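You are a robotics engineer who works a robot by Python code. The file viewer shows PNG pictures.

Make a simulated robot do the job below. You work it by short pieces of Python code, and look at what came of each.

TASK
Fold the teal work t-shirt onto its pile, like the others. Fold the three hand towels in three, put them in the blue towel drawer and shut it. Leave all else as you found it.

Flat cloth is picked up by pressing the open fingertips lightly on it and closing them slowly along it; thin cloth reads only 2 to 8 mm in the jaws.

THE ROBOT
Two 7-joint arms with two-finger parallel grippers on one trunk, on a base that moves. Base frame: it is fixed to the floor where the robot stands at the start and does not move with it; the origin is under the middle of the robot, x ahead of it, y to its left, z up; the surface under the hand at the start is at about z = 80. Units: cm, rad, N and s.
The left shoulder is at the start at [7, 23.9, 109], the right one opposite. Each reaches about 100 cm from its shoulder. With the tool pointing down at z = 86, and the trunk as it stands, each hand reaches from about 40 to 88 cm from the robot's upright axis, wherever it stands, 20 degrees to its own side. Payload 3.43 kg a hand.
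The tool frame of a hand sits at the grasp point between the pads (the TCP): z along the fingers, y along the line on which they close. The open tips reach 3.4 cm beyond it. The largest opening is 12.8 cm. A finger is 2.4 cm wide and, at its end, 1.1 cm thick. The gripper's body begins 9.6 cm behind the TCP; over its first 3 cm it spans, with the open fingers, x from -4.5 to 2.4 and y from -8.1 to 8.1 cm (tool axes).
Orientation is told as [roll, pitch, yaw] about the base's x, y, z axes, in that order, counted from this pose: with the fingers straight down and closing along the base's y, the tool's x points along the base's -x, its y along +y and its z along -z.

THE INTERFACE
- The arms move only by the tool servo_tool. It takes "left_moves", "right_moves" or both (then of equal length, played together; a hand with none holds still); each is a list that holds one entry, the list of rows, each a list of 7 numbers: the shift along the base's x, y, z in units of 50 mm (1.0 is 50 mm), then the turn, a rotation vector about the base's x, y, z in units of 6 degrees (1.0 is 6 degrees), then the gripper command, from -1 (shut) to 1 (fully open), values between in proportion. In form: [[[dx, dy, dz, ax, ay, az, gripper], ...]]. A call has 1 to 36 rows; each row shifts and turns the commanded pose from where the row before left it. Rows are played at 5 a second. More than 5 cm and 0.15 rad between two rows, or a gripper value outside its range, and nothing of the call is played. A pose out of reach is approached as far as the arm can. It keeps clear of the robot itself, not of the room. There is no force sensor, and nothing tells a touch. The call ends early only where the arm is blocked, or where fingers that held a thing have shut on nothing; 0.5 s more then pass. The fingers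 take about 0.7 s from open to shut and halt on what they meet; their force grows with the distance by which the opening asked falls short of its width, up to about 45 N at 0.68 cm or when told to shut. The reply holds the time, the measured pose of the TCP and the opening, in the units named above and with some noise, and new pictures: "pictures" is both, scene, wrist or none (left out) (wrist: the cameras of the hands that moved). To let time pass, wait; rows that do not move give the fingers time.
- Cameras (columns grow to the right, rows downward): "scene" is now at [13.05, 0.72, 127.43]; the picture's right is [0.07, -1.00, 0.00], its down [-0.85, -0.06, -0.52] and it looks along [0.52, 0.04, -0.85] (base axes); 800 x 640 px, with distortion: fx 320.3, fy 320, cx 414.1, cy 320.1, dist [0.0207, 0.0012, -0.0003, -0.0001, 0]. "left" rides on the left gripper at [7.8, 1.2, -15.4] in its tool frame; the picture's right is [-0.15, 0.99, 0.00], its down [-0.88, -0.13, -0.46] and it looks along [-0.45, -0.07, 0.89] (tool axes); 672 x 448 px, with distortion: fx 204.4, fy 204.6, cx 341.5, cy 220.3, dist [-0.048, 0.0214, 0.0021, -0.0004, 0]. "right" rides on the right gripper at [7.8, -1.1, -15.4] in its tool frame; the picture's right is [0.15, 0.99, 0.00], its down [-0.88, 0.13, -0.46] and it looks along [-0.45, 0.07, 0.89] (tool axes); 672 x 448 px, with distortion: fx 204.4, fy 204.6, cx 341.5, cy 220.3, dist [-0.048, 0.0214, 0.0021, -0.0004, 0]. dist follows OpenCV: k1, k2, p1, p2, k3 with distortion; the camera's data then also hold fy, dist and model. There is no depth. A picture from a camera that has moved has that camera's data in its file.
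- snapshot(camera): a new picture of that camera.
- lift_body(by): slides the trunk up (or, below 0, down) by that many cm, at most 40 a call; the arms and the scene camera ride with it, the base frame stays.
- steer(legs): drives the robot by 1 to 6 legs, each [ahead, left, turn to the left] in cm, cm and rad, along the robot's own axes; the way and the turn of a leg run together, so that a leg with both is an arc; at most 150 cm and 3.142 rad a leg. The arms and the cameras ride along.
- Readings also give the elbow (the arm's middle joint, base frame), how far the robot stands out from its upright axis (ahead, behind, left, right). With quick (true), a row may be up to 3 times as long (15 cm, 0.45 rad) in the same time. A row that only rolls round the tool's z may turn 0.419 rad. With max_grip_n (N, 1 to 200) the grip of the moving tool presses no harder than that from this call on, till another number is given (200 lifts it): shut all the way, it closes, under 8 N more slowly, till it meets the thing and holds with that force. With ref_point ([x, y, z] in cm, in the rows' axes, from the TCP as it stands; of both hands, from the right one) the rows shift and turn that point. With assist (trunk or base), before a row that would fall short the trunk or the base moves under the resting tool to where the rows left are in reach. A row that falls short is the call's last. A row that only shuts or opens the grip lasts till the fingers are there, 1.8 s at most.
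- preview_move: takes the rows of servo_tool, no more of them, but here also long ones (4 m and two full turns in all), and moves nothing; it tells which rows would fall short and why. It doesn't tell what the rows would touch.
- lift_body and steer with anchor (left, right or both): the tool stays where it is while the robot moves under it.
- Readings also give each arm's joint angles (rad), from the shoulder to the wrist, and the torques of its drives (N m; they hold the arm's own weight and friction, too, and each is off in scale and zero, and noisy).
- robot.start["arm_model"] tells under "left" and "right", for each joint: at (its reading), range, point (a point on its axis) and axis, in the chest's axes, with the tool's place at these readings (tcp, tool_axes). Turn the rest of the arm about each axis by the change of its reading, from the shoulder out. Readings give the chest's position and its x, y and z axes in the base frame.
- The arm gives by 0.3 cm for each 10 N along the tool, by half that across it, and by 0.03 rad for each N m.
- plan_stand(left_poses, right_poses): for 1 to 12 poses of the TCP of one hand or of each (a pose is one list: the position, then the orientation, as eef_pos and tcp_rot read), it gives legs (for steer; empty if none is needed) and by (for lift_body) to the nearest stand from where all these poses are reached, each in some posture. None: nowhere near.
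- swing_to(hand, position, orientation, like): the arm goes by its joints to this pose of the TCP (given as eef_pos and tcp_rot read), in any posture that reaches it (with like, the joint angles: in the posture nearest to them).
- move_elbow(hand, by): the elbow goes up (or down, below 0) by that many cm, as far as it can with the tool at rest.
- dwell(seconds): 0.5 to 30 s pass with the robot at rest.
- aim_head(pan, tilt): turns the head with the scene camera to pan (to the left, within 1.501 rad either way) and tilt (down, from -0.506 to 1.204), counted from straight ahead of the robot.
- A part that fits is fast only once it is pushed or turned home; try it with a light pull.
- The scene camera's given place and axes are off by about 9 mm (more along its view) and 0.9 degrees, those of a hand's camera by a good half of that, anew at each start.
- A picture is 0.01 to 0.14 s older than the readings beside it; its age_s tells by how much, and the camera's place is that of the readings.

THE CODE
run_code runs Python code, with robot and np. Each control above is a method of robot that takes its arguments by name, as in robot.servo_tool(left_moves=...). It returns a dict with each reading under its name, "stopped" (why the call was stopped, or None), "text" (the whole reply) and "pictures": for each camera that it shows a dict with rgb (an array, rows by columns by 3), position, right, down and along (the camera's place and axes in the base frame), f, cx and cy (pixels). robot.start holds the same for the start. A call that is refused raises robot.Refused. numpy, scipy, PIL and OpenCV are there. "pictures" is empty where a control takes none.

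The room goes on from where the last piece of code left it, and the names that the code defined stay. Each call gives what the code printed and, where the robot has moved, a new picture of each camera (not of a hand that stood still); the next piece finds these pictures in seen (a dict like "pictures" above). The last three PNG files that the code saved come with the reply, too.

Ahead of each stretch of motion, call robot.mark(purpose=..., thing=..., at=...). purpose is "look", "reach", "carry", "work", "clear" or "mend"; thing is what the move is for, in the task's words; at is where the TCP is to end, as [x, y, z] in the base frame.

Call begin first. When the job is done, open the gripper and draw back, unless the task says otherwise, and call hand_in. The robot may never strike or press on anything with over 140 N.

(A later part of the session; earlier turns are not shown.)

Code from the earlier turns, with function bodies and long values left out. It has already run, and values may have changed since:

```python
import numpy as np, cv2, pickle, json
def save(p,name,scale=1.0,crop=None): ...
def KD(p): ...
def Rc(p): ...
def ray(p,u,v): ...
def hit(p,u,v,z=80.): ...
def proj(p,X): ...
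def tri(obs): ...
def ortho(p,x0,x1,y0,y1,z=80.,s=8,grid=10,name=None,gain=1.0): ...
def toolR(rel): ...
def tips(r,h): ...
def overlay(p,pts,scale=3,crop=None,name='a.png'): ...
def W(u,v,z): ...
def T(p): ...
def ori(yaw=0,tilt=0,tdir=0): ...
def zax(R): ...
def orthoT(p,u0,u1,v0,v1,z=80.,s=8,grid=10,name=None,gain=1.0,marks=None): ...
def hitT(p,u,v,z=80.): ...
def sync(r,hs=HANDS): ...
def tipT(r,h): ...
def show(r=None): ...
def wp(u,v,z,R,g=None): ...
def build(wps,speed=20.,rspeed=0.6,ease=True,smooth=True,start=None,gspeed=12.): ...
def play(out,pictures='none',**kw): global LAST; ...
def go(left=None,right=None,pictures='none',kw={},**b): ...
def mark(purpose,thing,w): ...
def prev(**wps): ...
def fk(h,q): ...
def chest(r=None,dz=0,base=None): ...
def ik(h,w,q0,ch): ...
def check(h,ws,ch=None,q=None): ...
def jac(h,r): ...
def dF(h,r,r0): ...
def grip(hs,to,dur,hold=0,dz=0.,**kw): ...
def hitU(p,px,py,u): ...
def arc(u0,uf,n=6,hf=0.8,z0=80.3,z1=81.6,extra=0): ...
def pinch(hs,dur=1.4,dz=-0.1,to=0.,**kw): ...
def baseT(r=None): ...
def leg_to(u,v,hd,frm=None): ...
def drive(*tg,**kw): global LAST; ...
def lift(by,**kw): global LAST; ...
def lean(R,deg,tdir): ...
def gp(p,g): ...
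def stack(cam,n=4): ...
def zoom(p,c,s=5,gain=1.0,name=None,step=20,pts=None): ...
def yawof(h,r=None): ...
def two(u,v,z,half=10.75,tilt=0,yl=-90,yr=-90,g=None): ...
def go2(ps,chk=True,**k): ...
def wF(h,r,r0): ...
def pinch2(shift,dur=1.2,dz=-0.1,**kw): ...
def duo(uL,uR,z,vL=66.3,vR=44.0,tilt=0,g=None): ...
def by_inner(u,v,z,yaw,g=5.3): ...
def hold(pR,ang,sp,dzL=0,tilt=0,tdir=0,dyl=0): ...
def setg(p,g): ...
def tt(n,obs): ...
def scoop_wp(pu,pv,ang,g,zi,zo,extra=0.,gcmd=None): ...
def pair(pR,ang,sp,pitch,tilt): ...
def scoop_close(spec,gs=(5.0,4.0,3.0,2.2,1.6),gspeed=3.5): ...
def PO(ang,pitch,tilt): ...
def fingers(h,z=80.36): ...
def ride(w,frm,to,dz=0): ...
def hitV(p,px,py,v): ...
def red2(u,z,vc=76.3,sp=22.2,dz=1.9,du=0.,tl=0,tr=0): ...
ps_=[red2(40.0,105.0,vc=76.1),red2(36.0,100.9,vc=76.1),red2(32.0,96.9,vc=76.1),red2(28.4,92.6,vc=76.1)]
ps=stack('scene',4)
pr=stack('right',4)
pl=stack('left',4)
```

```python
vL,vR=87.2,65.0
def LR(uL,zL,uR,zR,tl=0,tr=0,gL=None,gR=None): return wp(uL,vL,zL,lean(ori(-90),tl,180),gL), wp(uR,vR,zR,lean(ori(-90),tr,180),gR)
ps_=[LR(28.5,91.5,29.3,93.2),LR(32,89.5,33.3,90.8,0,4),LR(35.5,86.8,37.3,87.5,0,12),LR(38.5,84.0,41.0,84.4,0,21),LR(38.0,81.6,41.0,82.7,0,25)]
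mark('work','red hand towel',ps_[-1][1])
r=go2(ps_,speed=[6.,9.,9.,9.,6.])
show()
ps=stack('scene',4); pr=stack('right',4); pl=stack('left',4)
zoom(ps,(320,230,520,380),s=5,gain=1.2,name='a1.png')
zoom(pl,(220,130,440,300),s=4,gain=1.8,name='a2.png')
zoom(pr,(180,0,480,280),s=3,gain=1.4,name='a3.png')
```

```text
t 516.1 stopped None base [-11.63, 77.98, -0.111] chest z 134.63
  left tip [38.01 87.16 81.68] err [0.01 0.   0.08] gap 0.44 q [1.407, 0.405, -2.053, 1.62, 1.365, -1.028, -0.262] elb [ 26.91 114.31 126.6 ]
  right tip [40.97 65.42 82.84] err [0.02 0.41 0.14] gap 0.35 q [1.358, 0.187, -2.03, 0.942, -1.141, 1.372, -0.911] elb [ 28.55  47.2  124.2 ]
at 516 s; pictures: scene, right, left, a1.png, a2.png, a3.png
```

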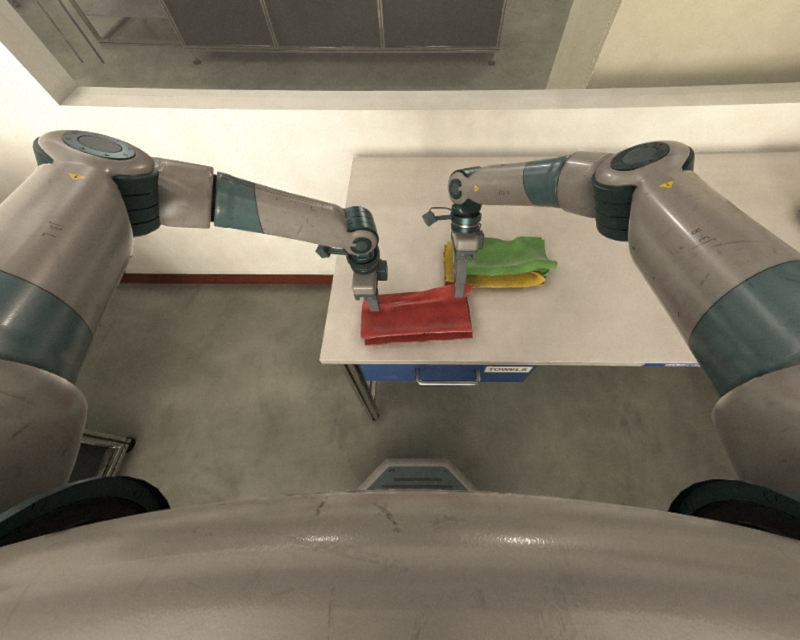

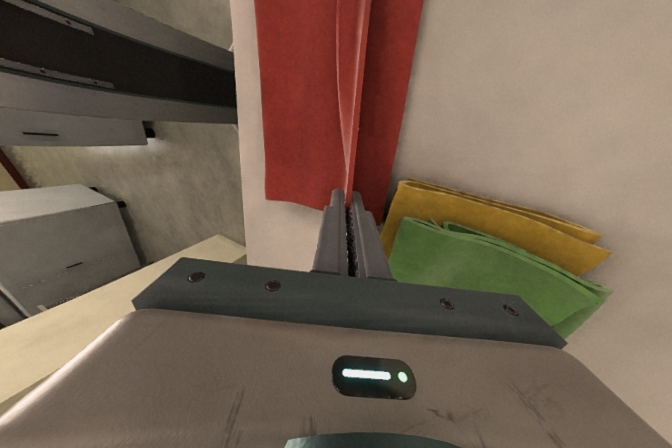

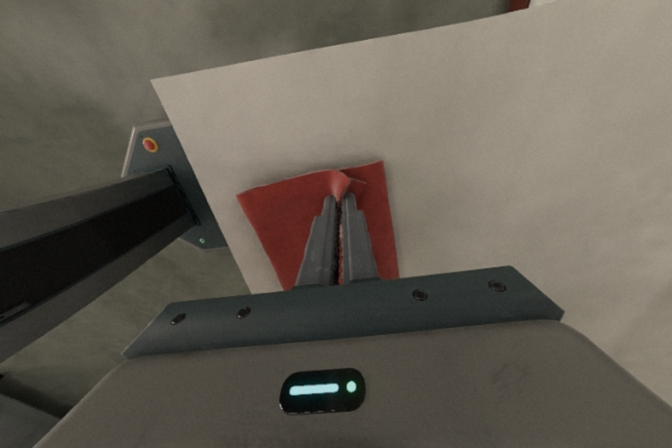

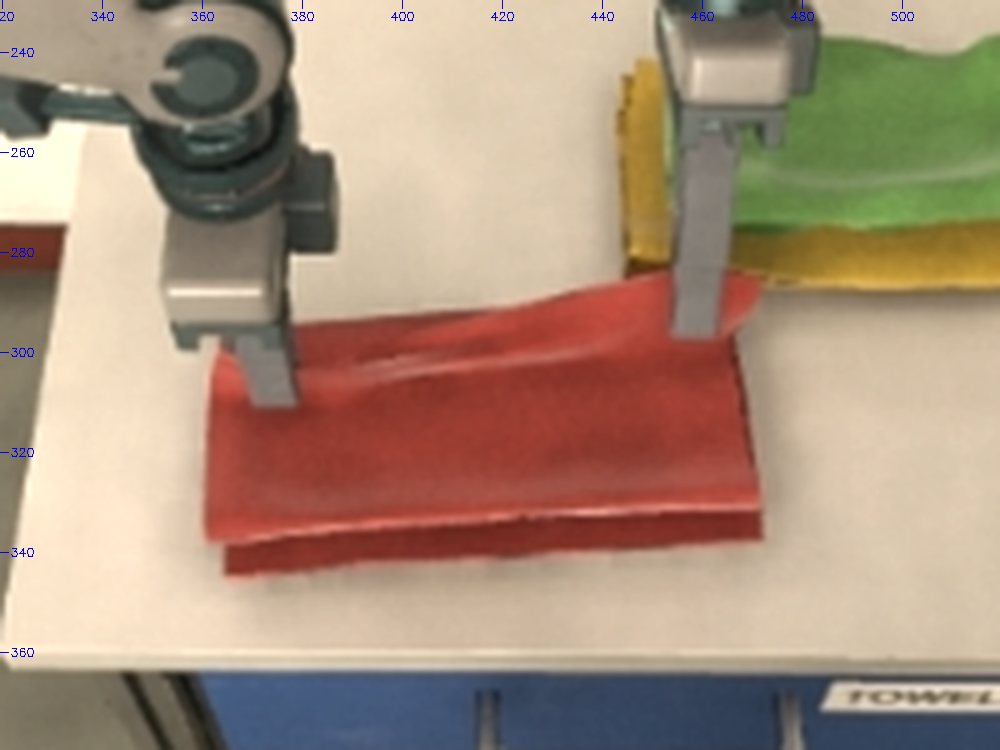

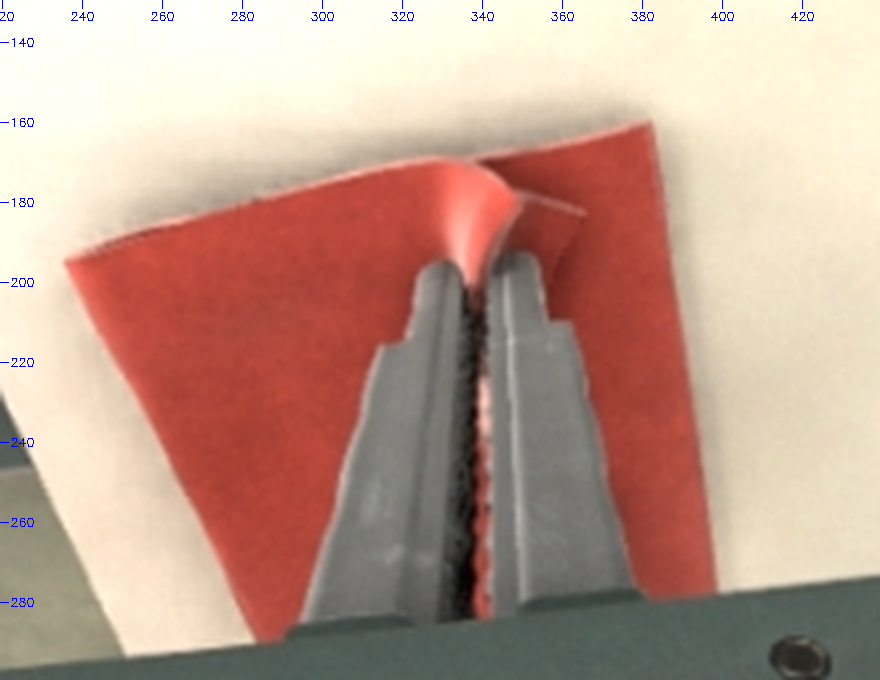

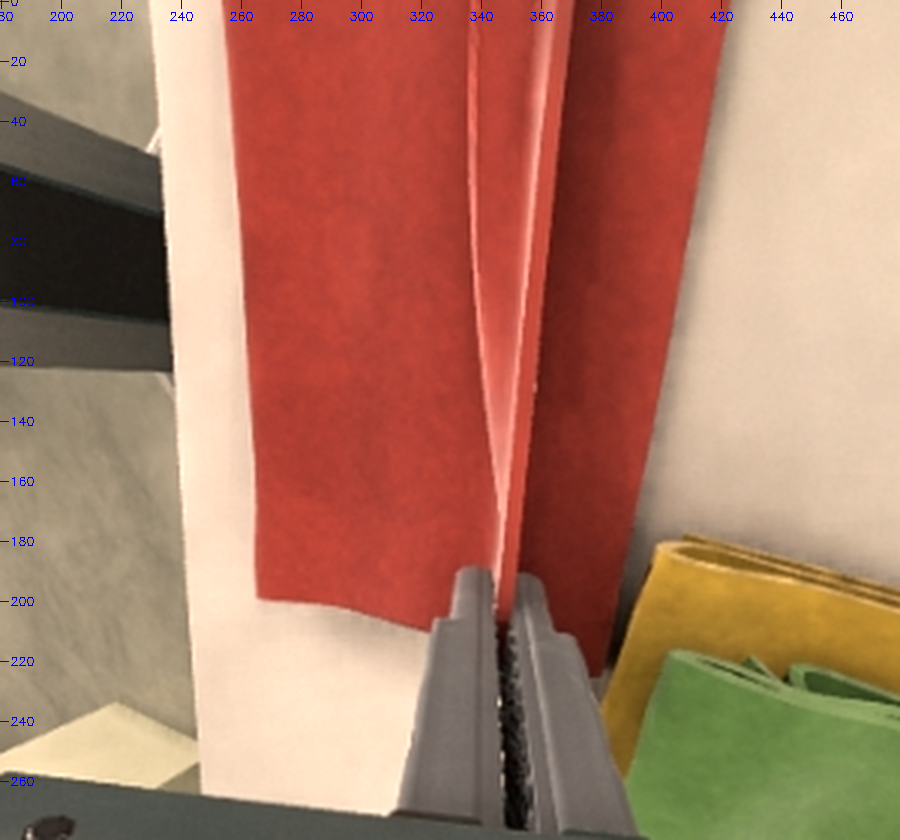

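```python
prz=stack('right',8); zoom(prz,(385,170,620,340),s=5,gain=1.4,name='a3.png')
ps_=[LR(38.0,81.15,41.0,82.7,0,25),LR(40.1,81.15,42.3,83.2,0,25,4.8,4.8),LR(40.3,82.2,42.8,84.2,0,25,5.2,5.2),LR(39,95,39,96,0,10,5.2,5.2)]
mark('clear','red hand towel',ps_[-1][1])
r=go2(ps_,speed=[3.,4.,3.,16.],gspeed=7.)
show()
ps=stack('scene',4); pr=stack('right',4); pl=stack('left',4)
zoom(ps,(330,225,570,365),s=5,gain=1.2,name='a1.png')
orthoT(pl,18,52,54,98,z=81.1,s=22,grid=5,name='a2.png',gain=1.6)
zoom(prz,(385,170,620,340),s=5,gain=1.4,name='a3.png')
```

```text
t 520.0 stopped None base [-11.63, 77.98, -0.111] chest z 134.55
  left tip [38.97 87.46 94.92] err [-0.01  0.27 -0.08] gap 5.19 q [1.614, 0.464, -1.977, 1.765, 1.529, -1.178, -0.272] elb [ 26.86 116.61 135.1 ]
  right tip [39.02 65.13 95.95] err [ 0.04  0.14 -0.05] gap 5.24 q [1.681, 0.387, -2.072, 1.59, -1.299, 1.189, -0.489] elb [ 27.84  38.78 137.5 ]
at 520 s; pictures: scene, right, left, a1.png, a2.png, a3.png
```

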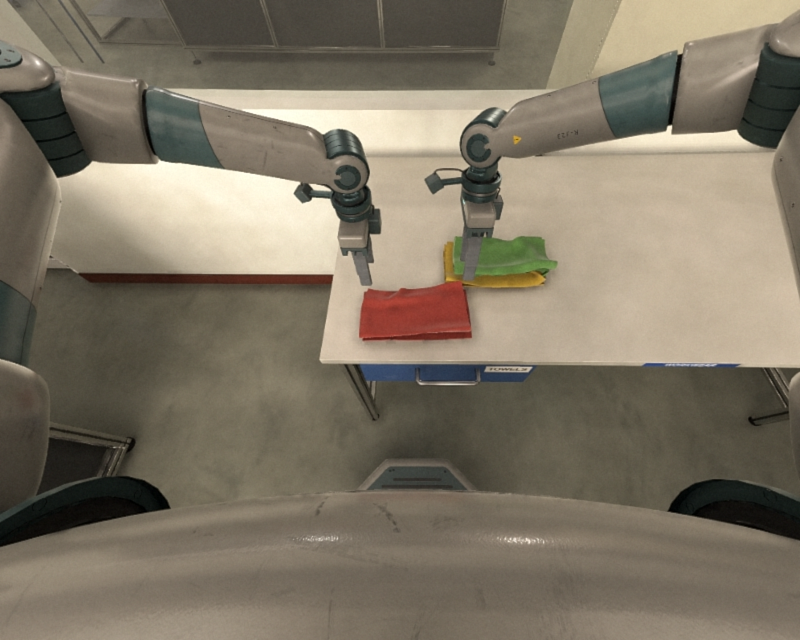

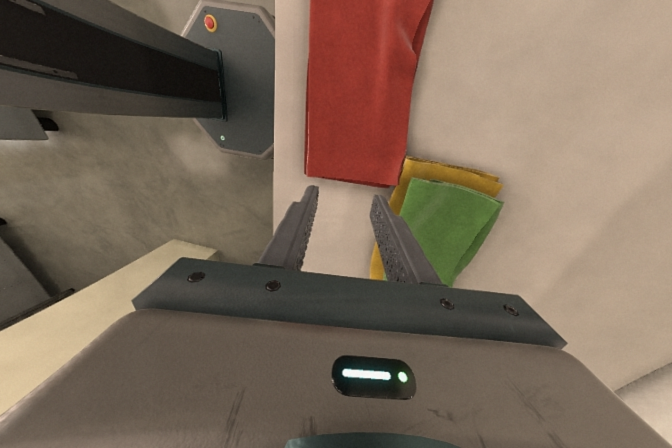

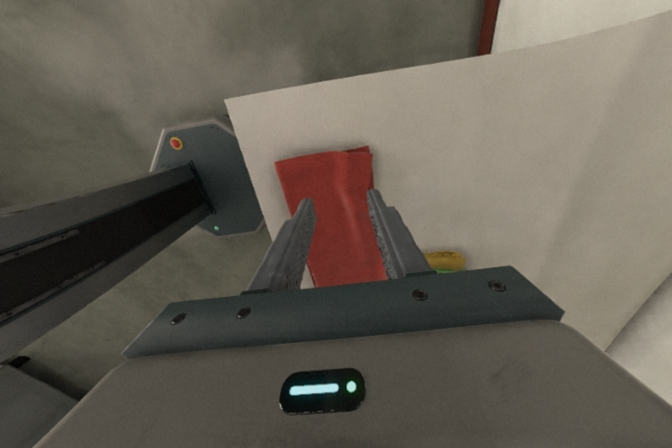

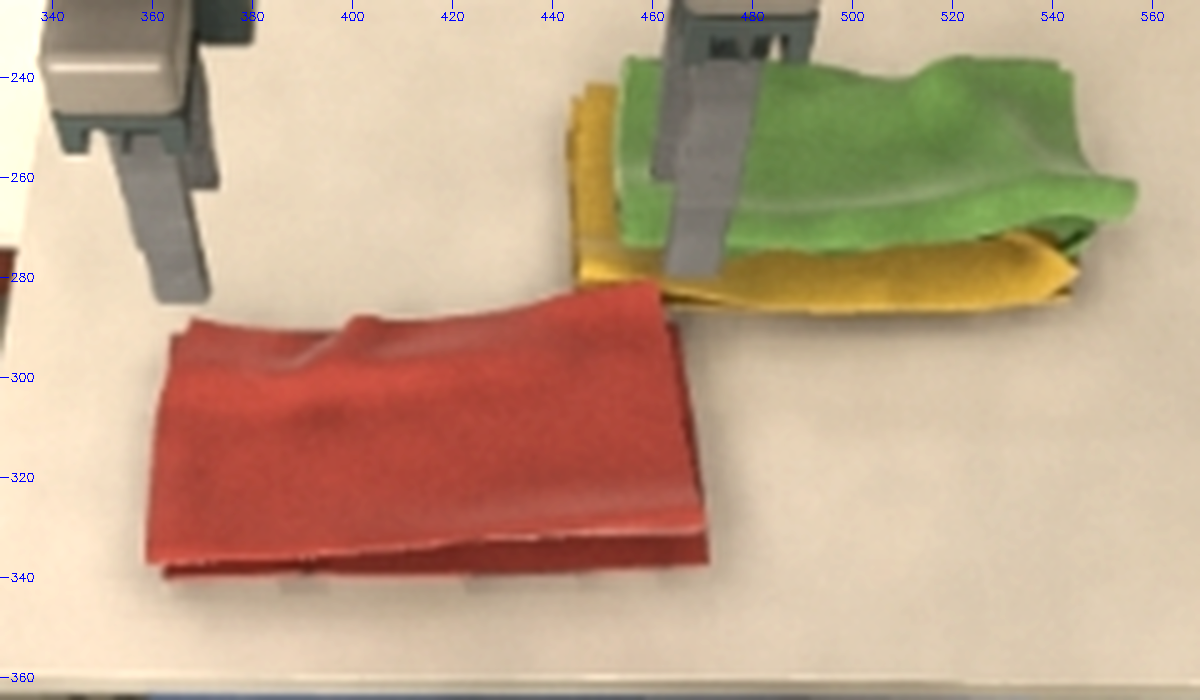

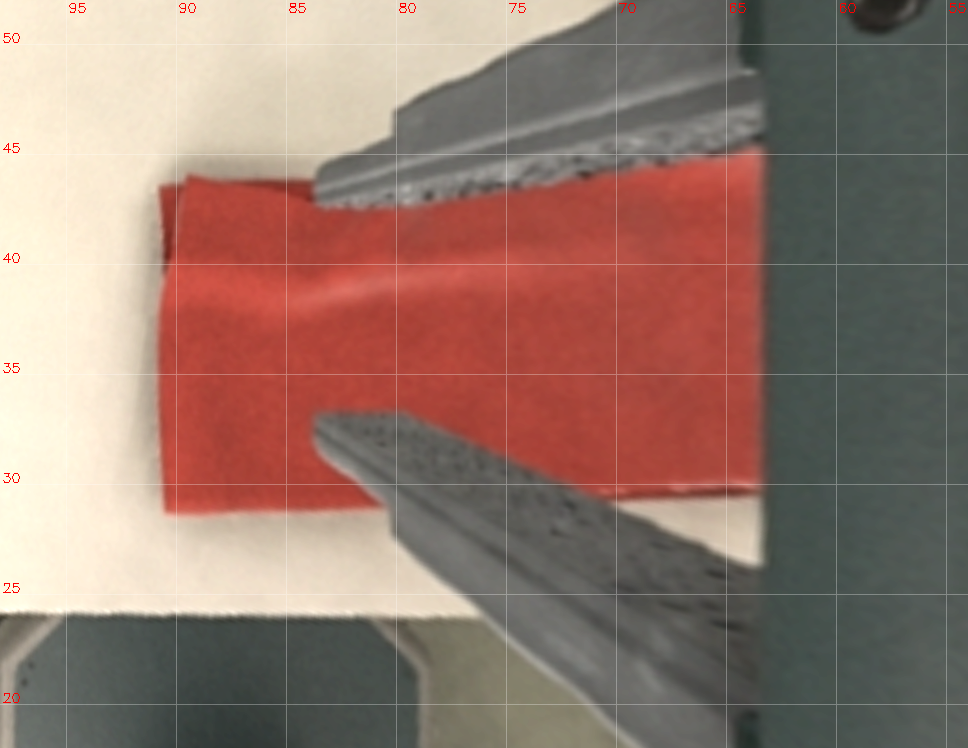

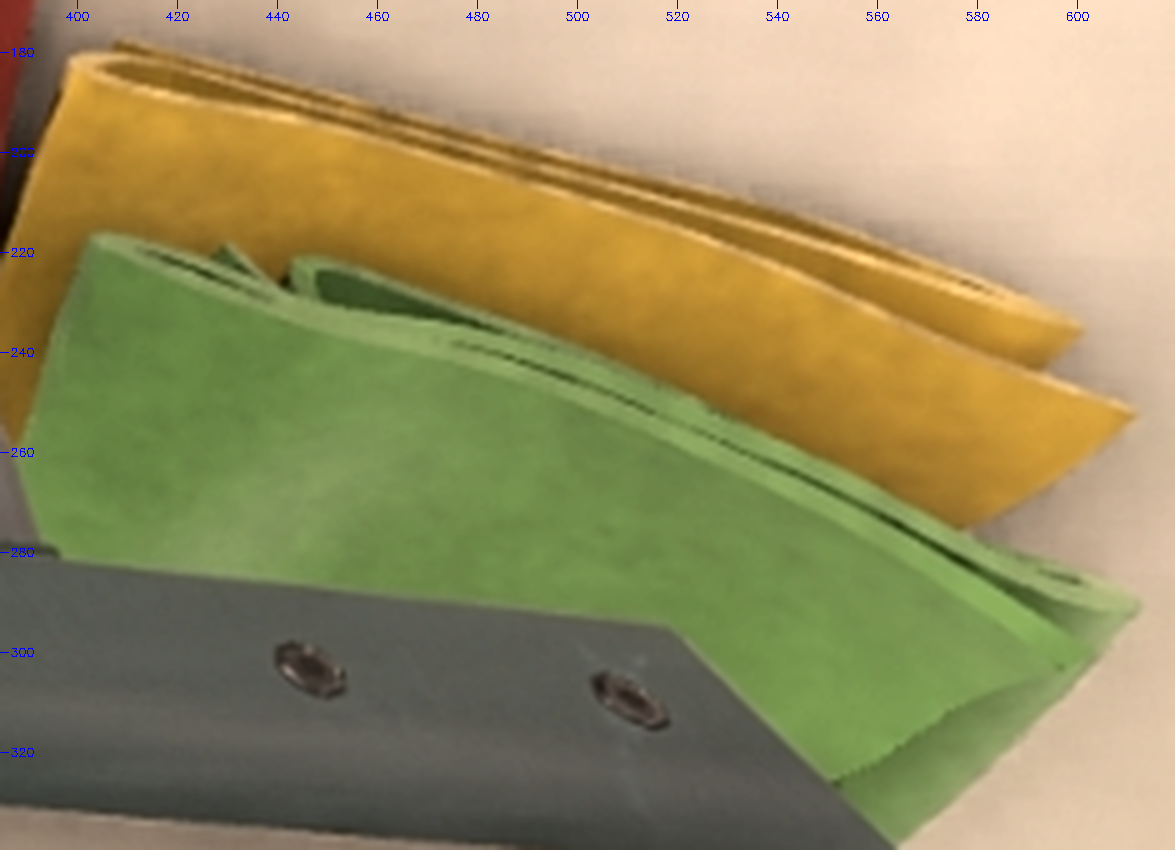

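```python
ps=stack('scene',10)
zoom(pr,(0,0,290,170),s=4,gain=2.0,name='a1.png')
zoom(pl,(0,110,290,380),s=4,gain=2.6,name='a2.png')
zoom(ps,(340,350,550,400),s=6,gain=1.4,name='a3.png',step=10)
print(baseT(),T(pr['position']),T(pl['position']))
```

```text
[-19.85  76.3   -0.26] [ 41.34  72.8  114.58] [ 40.13  95.32 113.65]
at 520 s; pictures: a1.png, a2.png, a3.png
```

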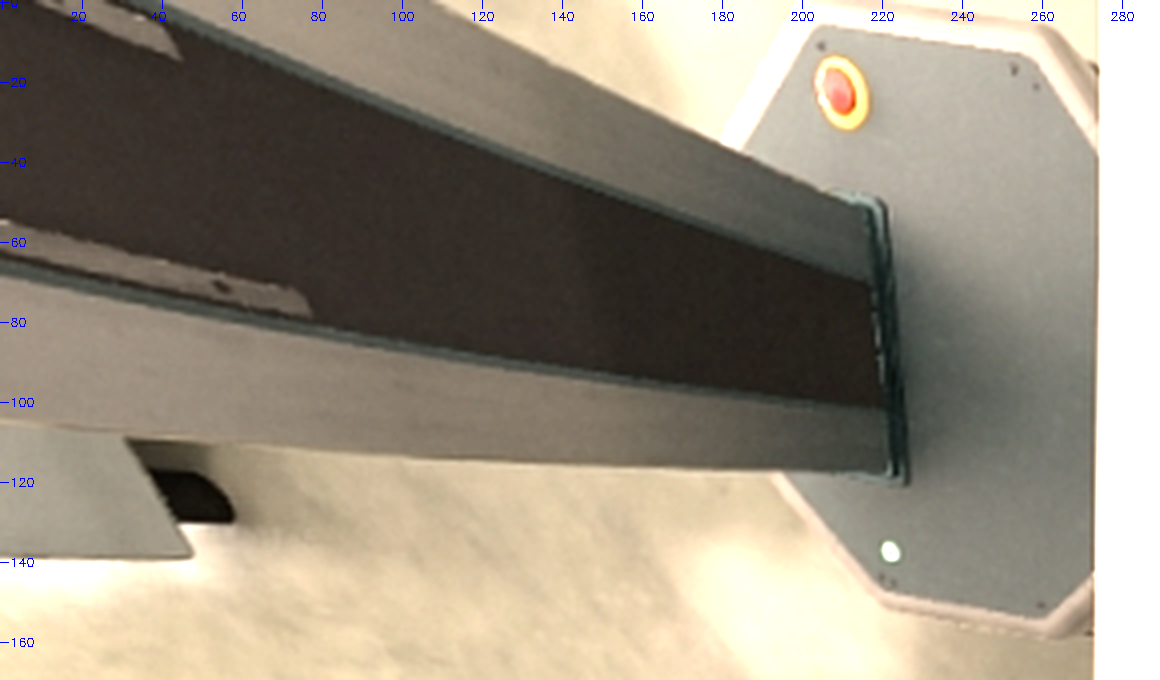

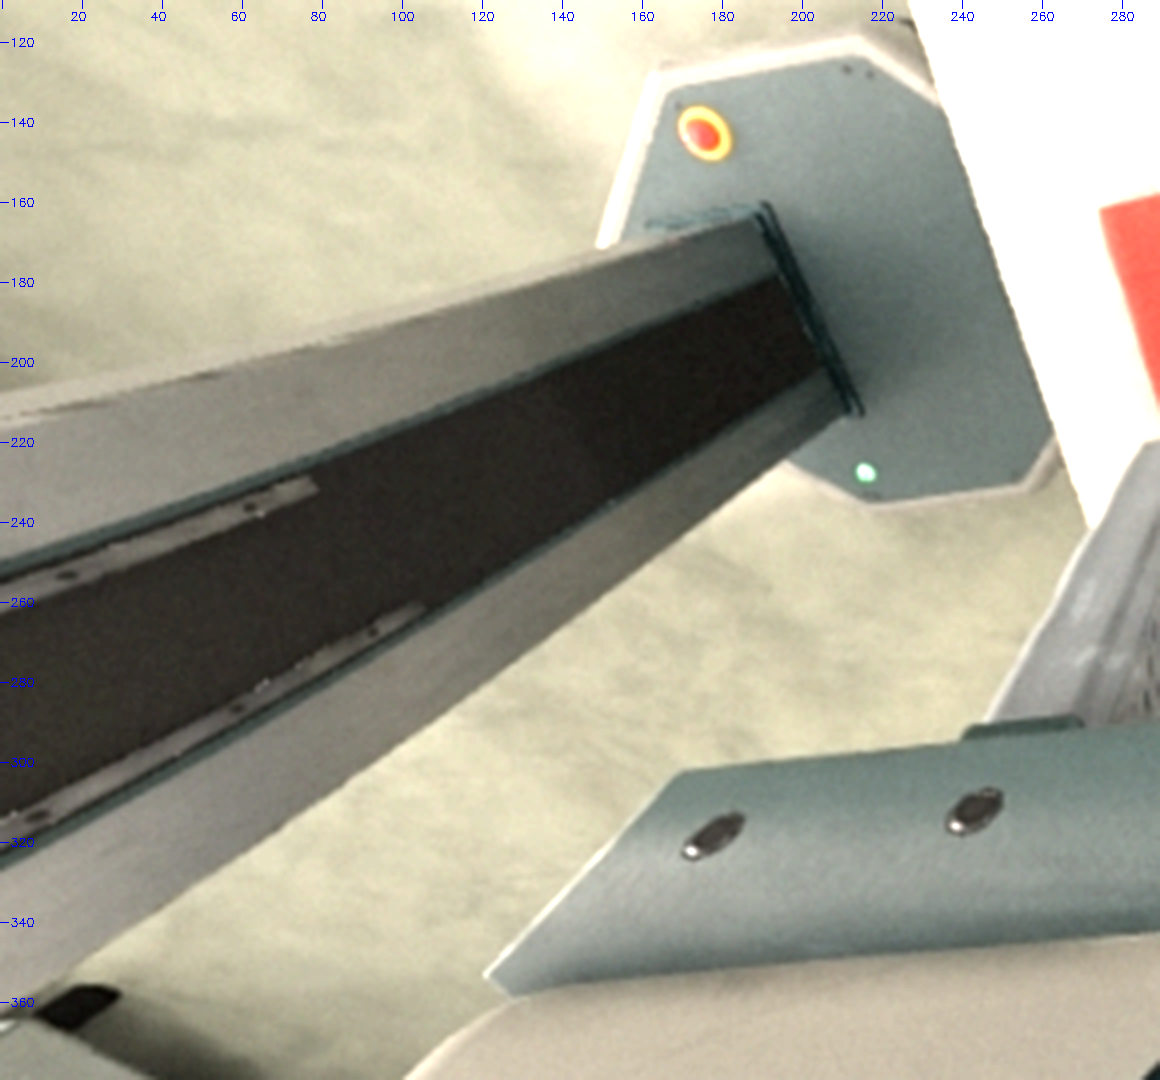

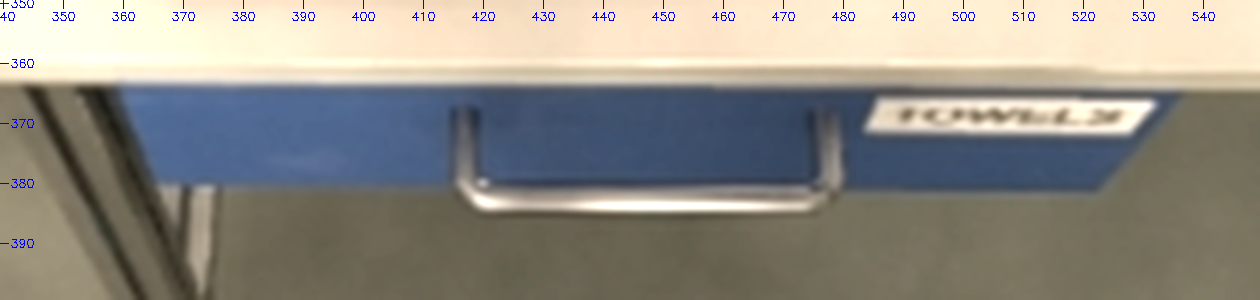

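```python
tt('foot L',[(pr,219,49),(pl,191,161)])
tt('foot R',[(pr,225,120),(pl,214,213)])
tt('rail end R',[(pr,76,76),(pl,105,262)])
tt('rail end L',[(pr,43,12),(pl,78,231)])
tt('screw R',[(pr,55,71),(pl,93,267.5)])
tt('light',[(pr,222,137.5),(pl,216,227.5)])
for z in (70,71.5,72.6,74): print(z,hitT(ps,420,383,z),hitT(ps,476,383,z),hitT(ps,417,368,z),hitT(ps,477,368,z))
print([hitU(ps,*q,26.) for q in [(366,380),(523,381),(360,364),(536,365)]])
print(hitT(ps,400,360.5,80),hitT(ps,500,361,80))
```

```text
foot L [-22.56  88.74  30.33] [0.01, 0.01]
foot R [-24.45  64.49  28.39] [0.12, 0.12]
rail end R [-23.93  71.99  73.05] [0.23, 0.23]
rail end L [-24.67  80.95  72.46] [0.14, 0.14]
screw R [-24.67  72.06  75.1 ] [0.16, 0.16]
light [-26.92  56.94  28.21] [0.15, 0.15]
70 [20.82 74.65 70.  ] [20.84 59.7  70.  ] [25.06 75.43 70.  ] [25.08 59.02 70.  ]
71.5 [20.32 74.68 71.5 ] [20.34 60.   71.5 ] [24.49 75.45 71.5 ] [24.5  59.33 71.5 ]
72.6 [19.95 74.7  72.6 ] [19.97 60.22 72.6 ] [24.06 75.46 72.6 ] [24.08 59.56 72.6 ]
74 [19.48 74.72 74.  ] [19.5 60.5 74. ] [23.52 75.47 74.  ] [23.54 59.85 74.  ]
[array([26.  , 91.1 , 57.36]), array([26.  , 42.38, 56.57]), array([26.  , 91.02, 70.58]), array([26.  , 42.77, 69.97])]
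[23.15 79.66 80.  ] [23.04 55.34 80.  ]
at 520 s; pictures: none, as the robot has not moved
```

```python
Oh=ori(-90,18)
def hw(u,g=None,z=72.2,v=65.5,depth=1.8): return wp(u+depth*np.sin(np.radians(18)),v,z-depth*np.cos(np.radians(18)),Oh,g)
q=prev(right=[wp(20,65,86,Oh),hw(20.1),hw(10),hw(2),hw(-3),hw(-8),hw(-13)])
for b in [(-32,66,0,134.6),(-30,70,0,134.6)]:
    print(b); check('right',[wp(20,65,86,Oh),hw(20.1),hw(5),hw(-5),hw(-14)],chest(base=b))
```

```text
right hand would fall short: row 4, 5, 6, 7 (row 4: joint 3, 5 at its end (1 is at the shoulder); short by 3.1 cm and 0.017 rad; another posture of the arm reaches the last pose; with assist the robot looks for a place from which the rows are in reach)
(-32, 66, 0, 134.6)
right [20. 65. 86.] err 0.0 [ 1.38  0.24 -2.03  1.93 -2.26  1.27  0.34] elbow [ 16.  34. 126.]
right [20.66 65.5  70.49] err 0.0 [ 1.14  0.16 -2.13  1.58 -2.44  1.07  0.3 ] elbow [ 13.  38. 115.]
right [ 5.56 65.5  70.49] err 0.0 [ 1.01  0.16 -2.18  1.89 -2.66  1.36  0.58] elbow [ 10.  38. 110.]
right [-4.44 65.5  70.49] err 0.0 [ 0.88  0.12 -2.24  2.02 -2.77  1.56  0.72] elbow [  6.  39. 106.]
right [-13.44  65.5   70.49] err 0.0 [ 0.74  0.05 -2.32  2.07 -2.86  1.73  0.83] elbow [  2.  42. 102.]
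(-30, 70, 0, 134.6)
right [20. 65. 86.] err 0.0 [ 1.37  0.34 -2.04  2.05 -2.32  1.3   0.36] elbow [ 17.  34. 125.]
right [20.66 65.5  70.49] err 0.0 [ 1.13  0.26 -2.13  1.69 -2.51  1.1   0.33] elbow [ 14.  38. 115.]
right [ 5.56 65.5  70.49] err 0.0 [ 0.98  0.26 -2.19  1.99 -2.74  1.4   0.58] elbow [ 10.  37. 110.]
right [-4.44 65.5  70.49] err 0.0 [ 0.84  0.21 -2.27  2.1  -2.86  1.6   0.72] elbow [  7.  39. 105.]
right [-13.44  65.5   70.49] err 0.0 [ 0.8   0.02 -2.5   2.14 -2.86  1.72  1.02] elbow [  6.  47. 103.]
at 520 s; pictures: scene
```

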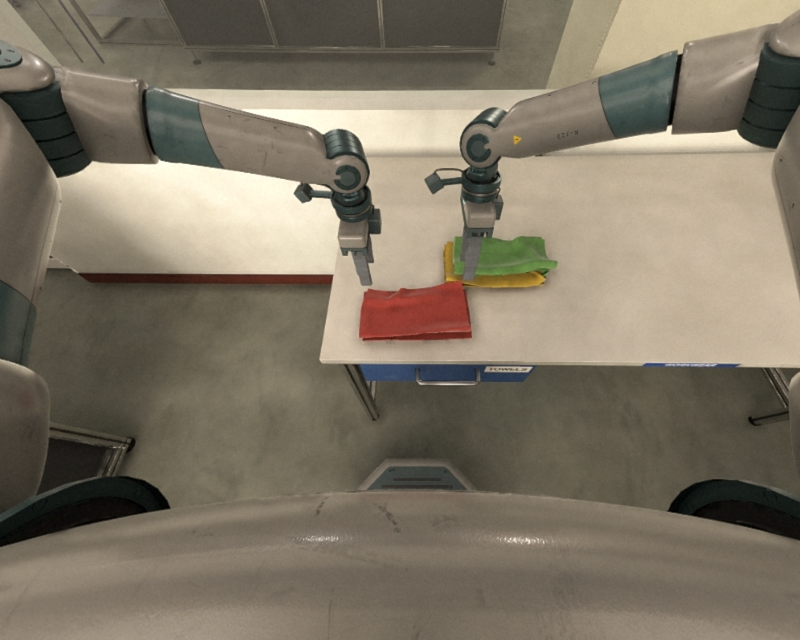

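```python
mark('reach','blue towel drawer',hw(20.1))
r=drive((-41,66,0))
Lw=[wp(21,84,97,ori(-90),6.5),wp(22,92,98,ori(-90),7.5)]
Rw=[wp(17.5,62,86,ori(-90,12),3.6),wp(18.6,65.5,76.5,Oh,3.2)]
r=go2(list(zip(Lw,Rw)),speed=16.)
show()
ps=stack('scene',6); pr=stack('right',6); pl=stack('left',4)
zoom(pr,(220,60,460,300),s=4,gain=1.6,name='a2.png')
c=proj(ps,[W(20,66,72)])[0].astype(int); zoom(ps,(c[0]-100,c[1]-80,c[0]+100,c[1]+50),s=5,gain=1.3,name='a1.png')
q=prev(right=[hw(20.1),hw(10),hw(2),hw(-3),hw(-8),hw(-13),hw(-16)])
```

```text
base [-41.49  65.92  -0.09] None
t 525.4 stopped None base [-34.25, 69.96, -0.106] chest z 134.5
  left tip [21.95 92.06 97.96] err [-0.05  0.07 -0.04] gap 7.48 q [1.67, 0.705, -1.979, 1.665, 1.611, -1.216, -0.637] elb [ -0.18 115.54 136.7 ]
  right tip [18.5  65.48 76.56] err [-0.1  -0.01  0.06] gap 3.23 q [1.356, 0.136, -2.204, 1.559, -2.222, 0.96, 0.246] elb [  6.8   38.94 123.5 ]
every row is in reach
at 525 s; pictures: scene, right, left, a2.png, a1.png
```

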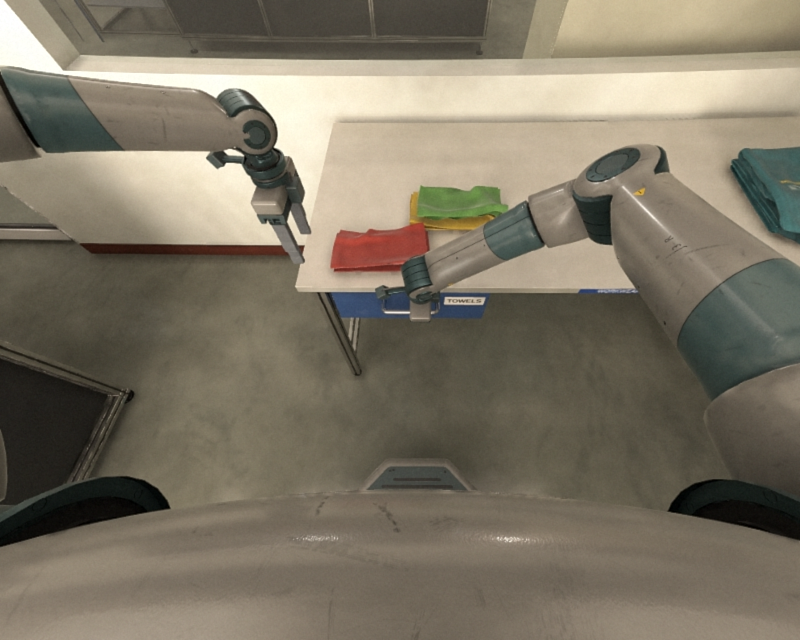

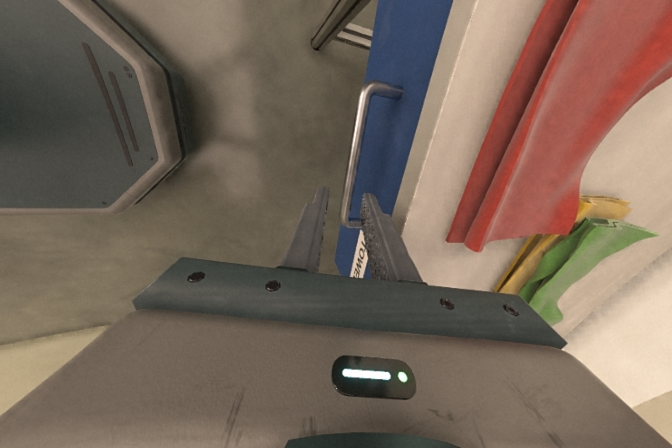

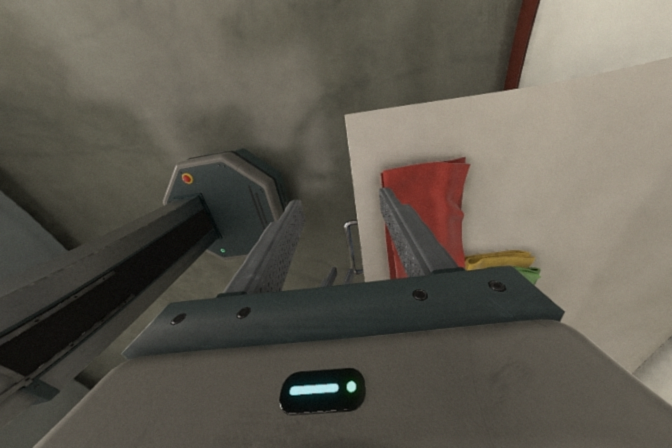

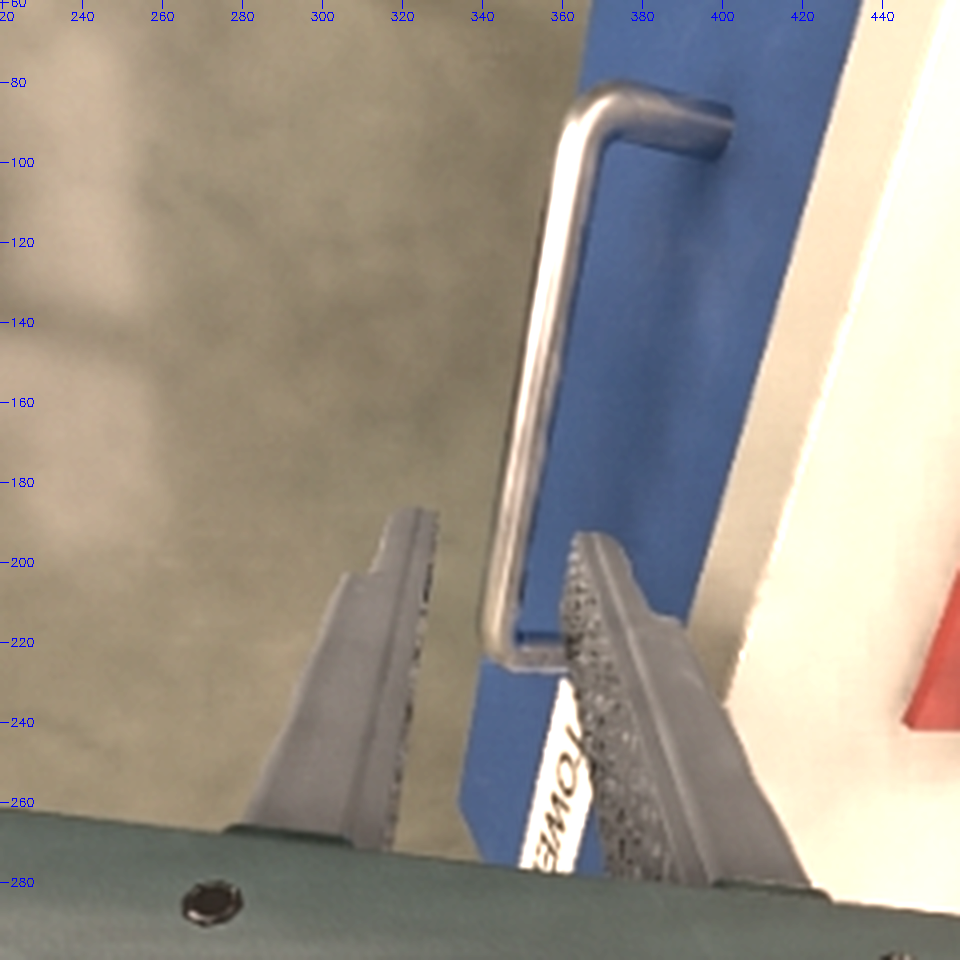

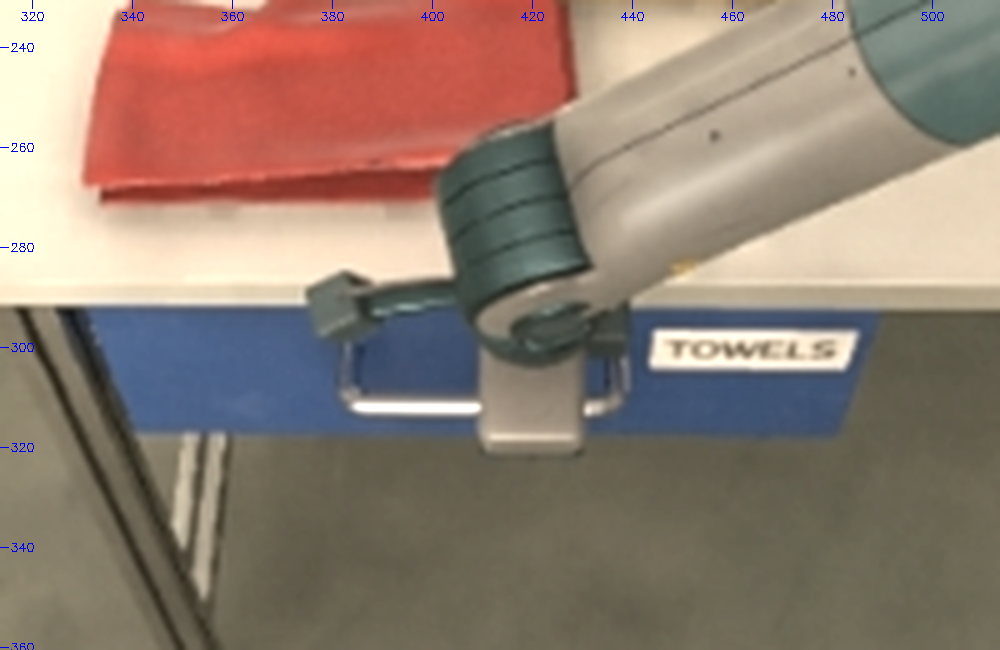

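```python
tt('bend L',[(pr,366,89),(pl,347,223),(ps,384,311)])
tt('bend L r+s',[(pr,366,89),(ps,384,311)])
tt('bend R',[(pr,344,222),(ps,438,312)])
tt('root L',[(pr,401,92),(ps,383,300)])
tt('corner R bottom',[(pr,334,261),(ps,481,318)])
for z in (70.5,71.5,72.2,73): print(z,hitT(pr,363,100,z),hitT(pr,350,175,z),hitT(pr,345,215,z),hitT(pr,401,92,z))
print('table edge top',hitT(pr,440,100,80),hitT(pr,405,225,80),'lower edge',hitU(pr,420,100,23.7))
```

```text
bend L [21.08 75.65 71.12] [0.58, 0.14, 0.56]
bend L r+s [22.44 75.93 68.6 ] [0.53, 0.53]
bend R [22.66 58.71 67.91] [0.24, 0.24]
root L [24.73 76.   71.85] [0.61, 0.61]
corner R bottom [25.67 43.5  58.93] [0.2, 0.2]
70.5 [21.61 75.13 70.5 ] [21.54 66.74 70.5 ] [21.77 61.11 70.5 ] [26.05 76.68 70.5 ]
71.5 [21.19 75.04 71.5 ] [21.12 67.   71.5 ] [21.35 61.61 71.5 ] [25.44 76.53 71.5 ]
72.2 [20.9  74.98 72.2 ] [20.83 67.19 72.2 ] [21.05 61.97 72.2 ] [25.02 76.42 72.2 ]
73 [20.57 74.91 73.  ] [20.5  67.41 73.  ] [20.72 62.38 73.  ] [24.54 76.3  73.  ]
table edge top [23.68 75.32 80.  ] [24.07 64.8  80.  ] lower edge [23.7  75.36 77.61]
at 525 s; pictures: none, as the robot has not moved
```

```python
HZ=71.6
def hw(u,g=None): return wp(u+2.2*np.sin(np.radians(18)),66.0,HZ-2.2*np.cos(np.radians(18)),Oh,g)
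mark('reach','blue towel drawer',hw(21.1))
r=go(right=[hw(21.1,2.9)],speed=7.); r0=r
r=grip(['right'],0.,0.6,hold=1); show(); print('dF',dF('right',r,r0))
assert 0.6<r['right_finger_gap']<1.6
mark('work','blue towel drawer',hw(-10))
r=go(right=[hw(17.5)],speed=5.); show(); print('dF',dF('right',r,r0))
```

```text
t 528.9 stopped None base [-34.26, 69.96, -0.108] chest z 134.58
  left tip [21.92 92.03 97.97] err [-0.08  0.05 -0.03] gap 7.48 q [1.669, 0.705, -1.979, 1.663, 1.611, -1.216, -0.637] elb [ -0.18 115.54 136.7 ]
  right tip [21.56 65.93 69.48] err [-0.22 -0.04 -0.02] gap 1.36 q [1.197, 0.082, -2.166, 1.255, -2.211, 0.866, 0.066] elb [  4.73  41.34 117.3 ]
dF [-3.32  1.92 -2.98]
t 530.5 stopped None base [-34.25, 69.96, -0.108] chest z 134.58
  left tip [21.96 92.04 97.96] err [-0.04  0.05 -0.04] gap 7.48 q [1.669, 0.705, -1.979, 1.665, 1.609, -1.216, -0.635] elb [ -0.18 115.54 136.7 ]
  right tip [18.35 65.95 69.49] err [ 0.14 -0.07 -0.02] gap 1.36 q [1.19, 0.106, -2.168, 1.375, -2.309, 0.925, 0.182] elb [  4.55  40.21 117.  ]
dF [ 8.4   3.46 -3.79]
at 531 s; pictures: scene, right
```

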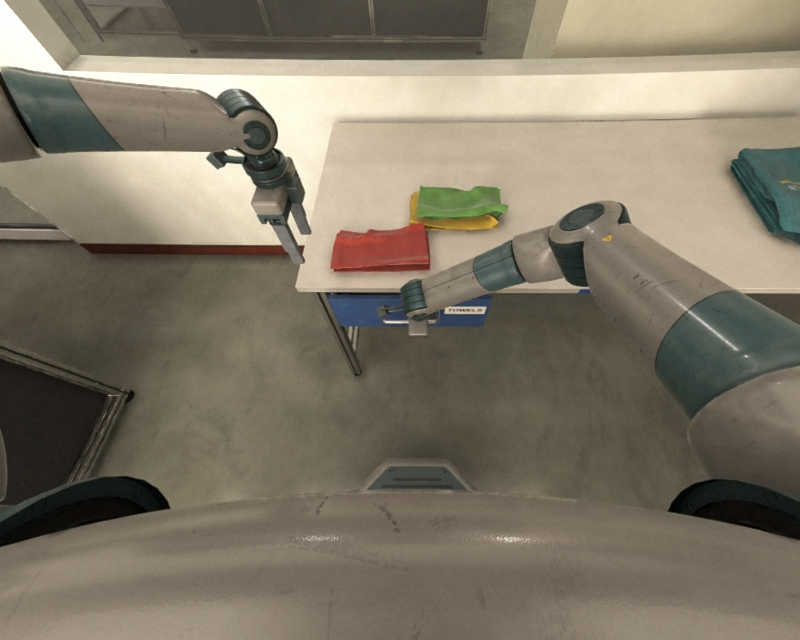

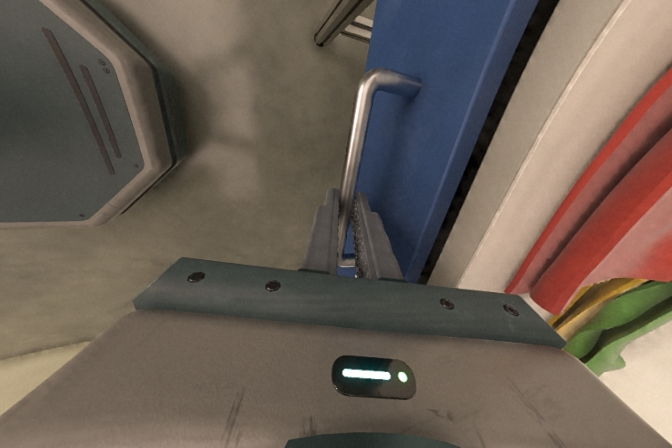

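```python
r=go(right=[hw(-1.0)],speed=12.); show(); print('dF',dF('right',r,r0))
ps=stack('scene',6); pl=stack('left',4); pr=stack('right',4)
c=proj(ps,[W(12,66,68)])[0].astype(int); zoom(ps,(c[0]-130,c[1]-90,c[0]+130,c[1]+90),s=4,gain=1.4,name='a1.png')
zoom(pl,(130,130,420,310),s=4,gain=2.0,name='a2.png')
```

```text
t 533.0 stopped None base [-34.25, 69.96, -0.108] chest z 134.49
  left tip [21.97 92.06 97.94] err [-0.03  0.07 -0.06] gap 7.48 q [1.67, 0.705, -1.977, 1.665, 1.611, -1.218, -0.637] elb [ -0.08 115.55 136.6 ]
  right tip [-0.19 66.03 69.53] err [0.1  0.02 0.01] gap 1.36 q [1.072, 0.136, -2.224, 1.827, -2.623, 1.276, 0.59] elb [  1.98  38.83 112.3 ]
dF [16.3   6.24 -3.22]
at 533 s; pictures: scene, right, a1.png, a2.png
```

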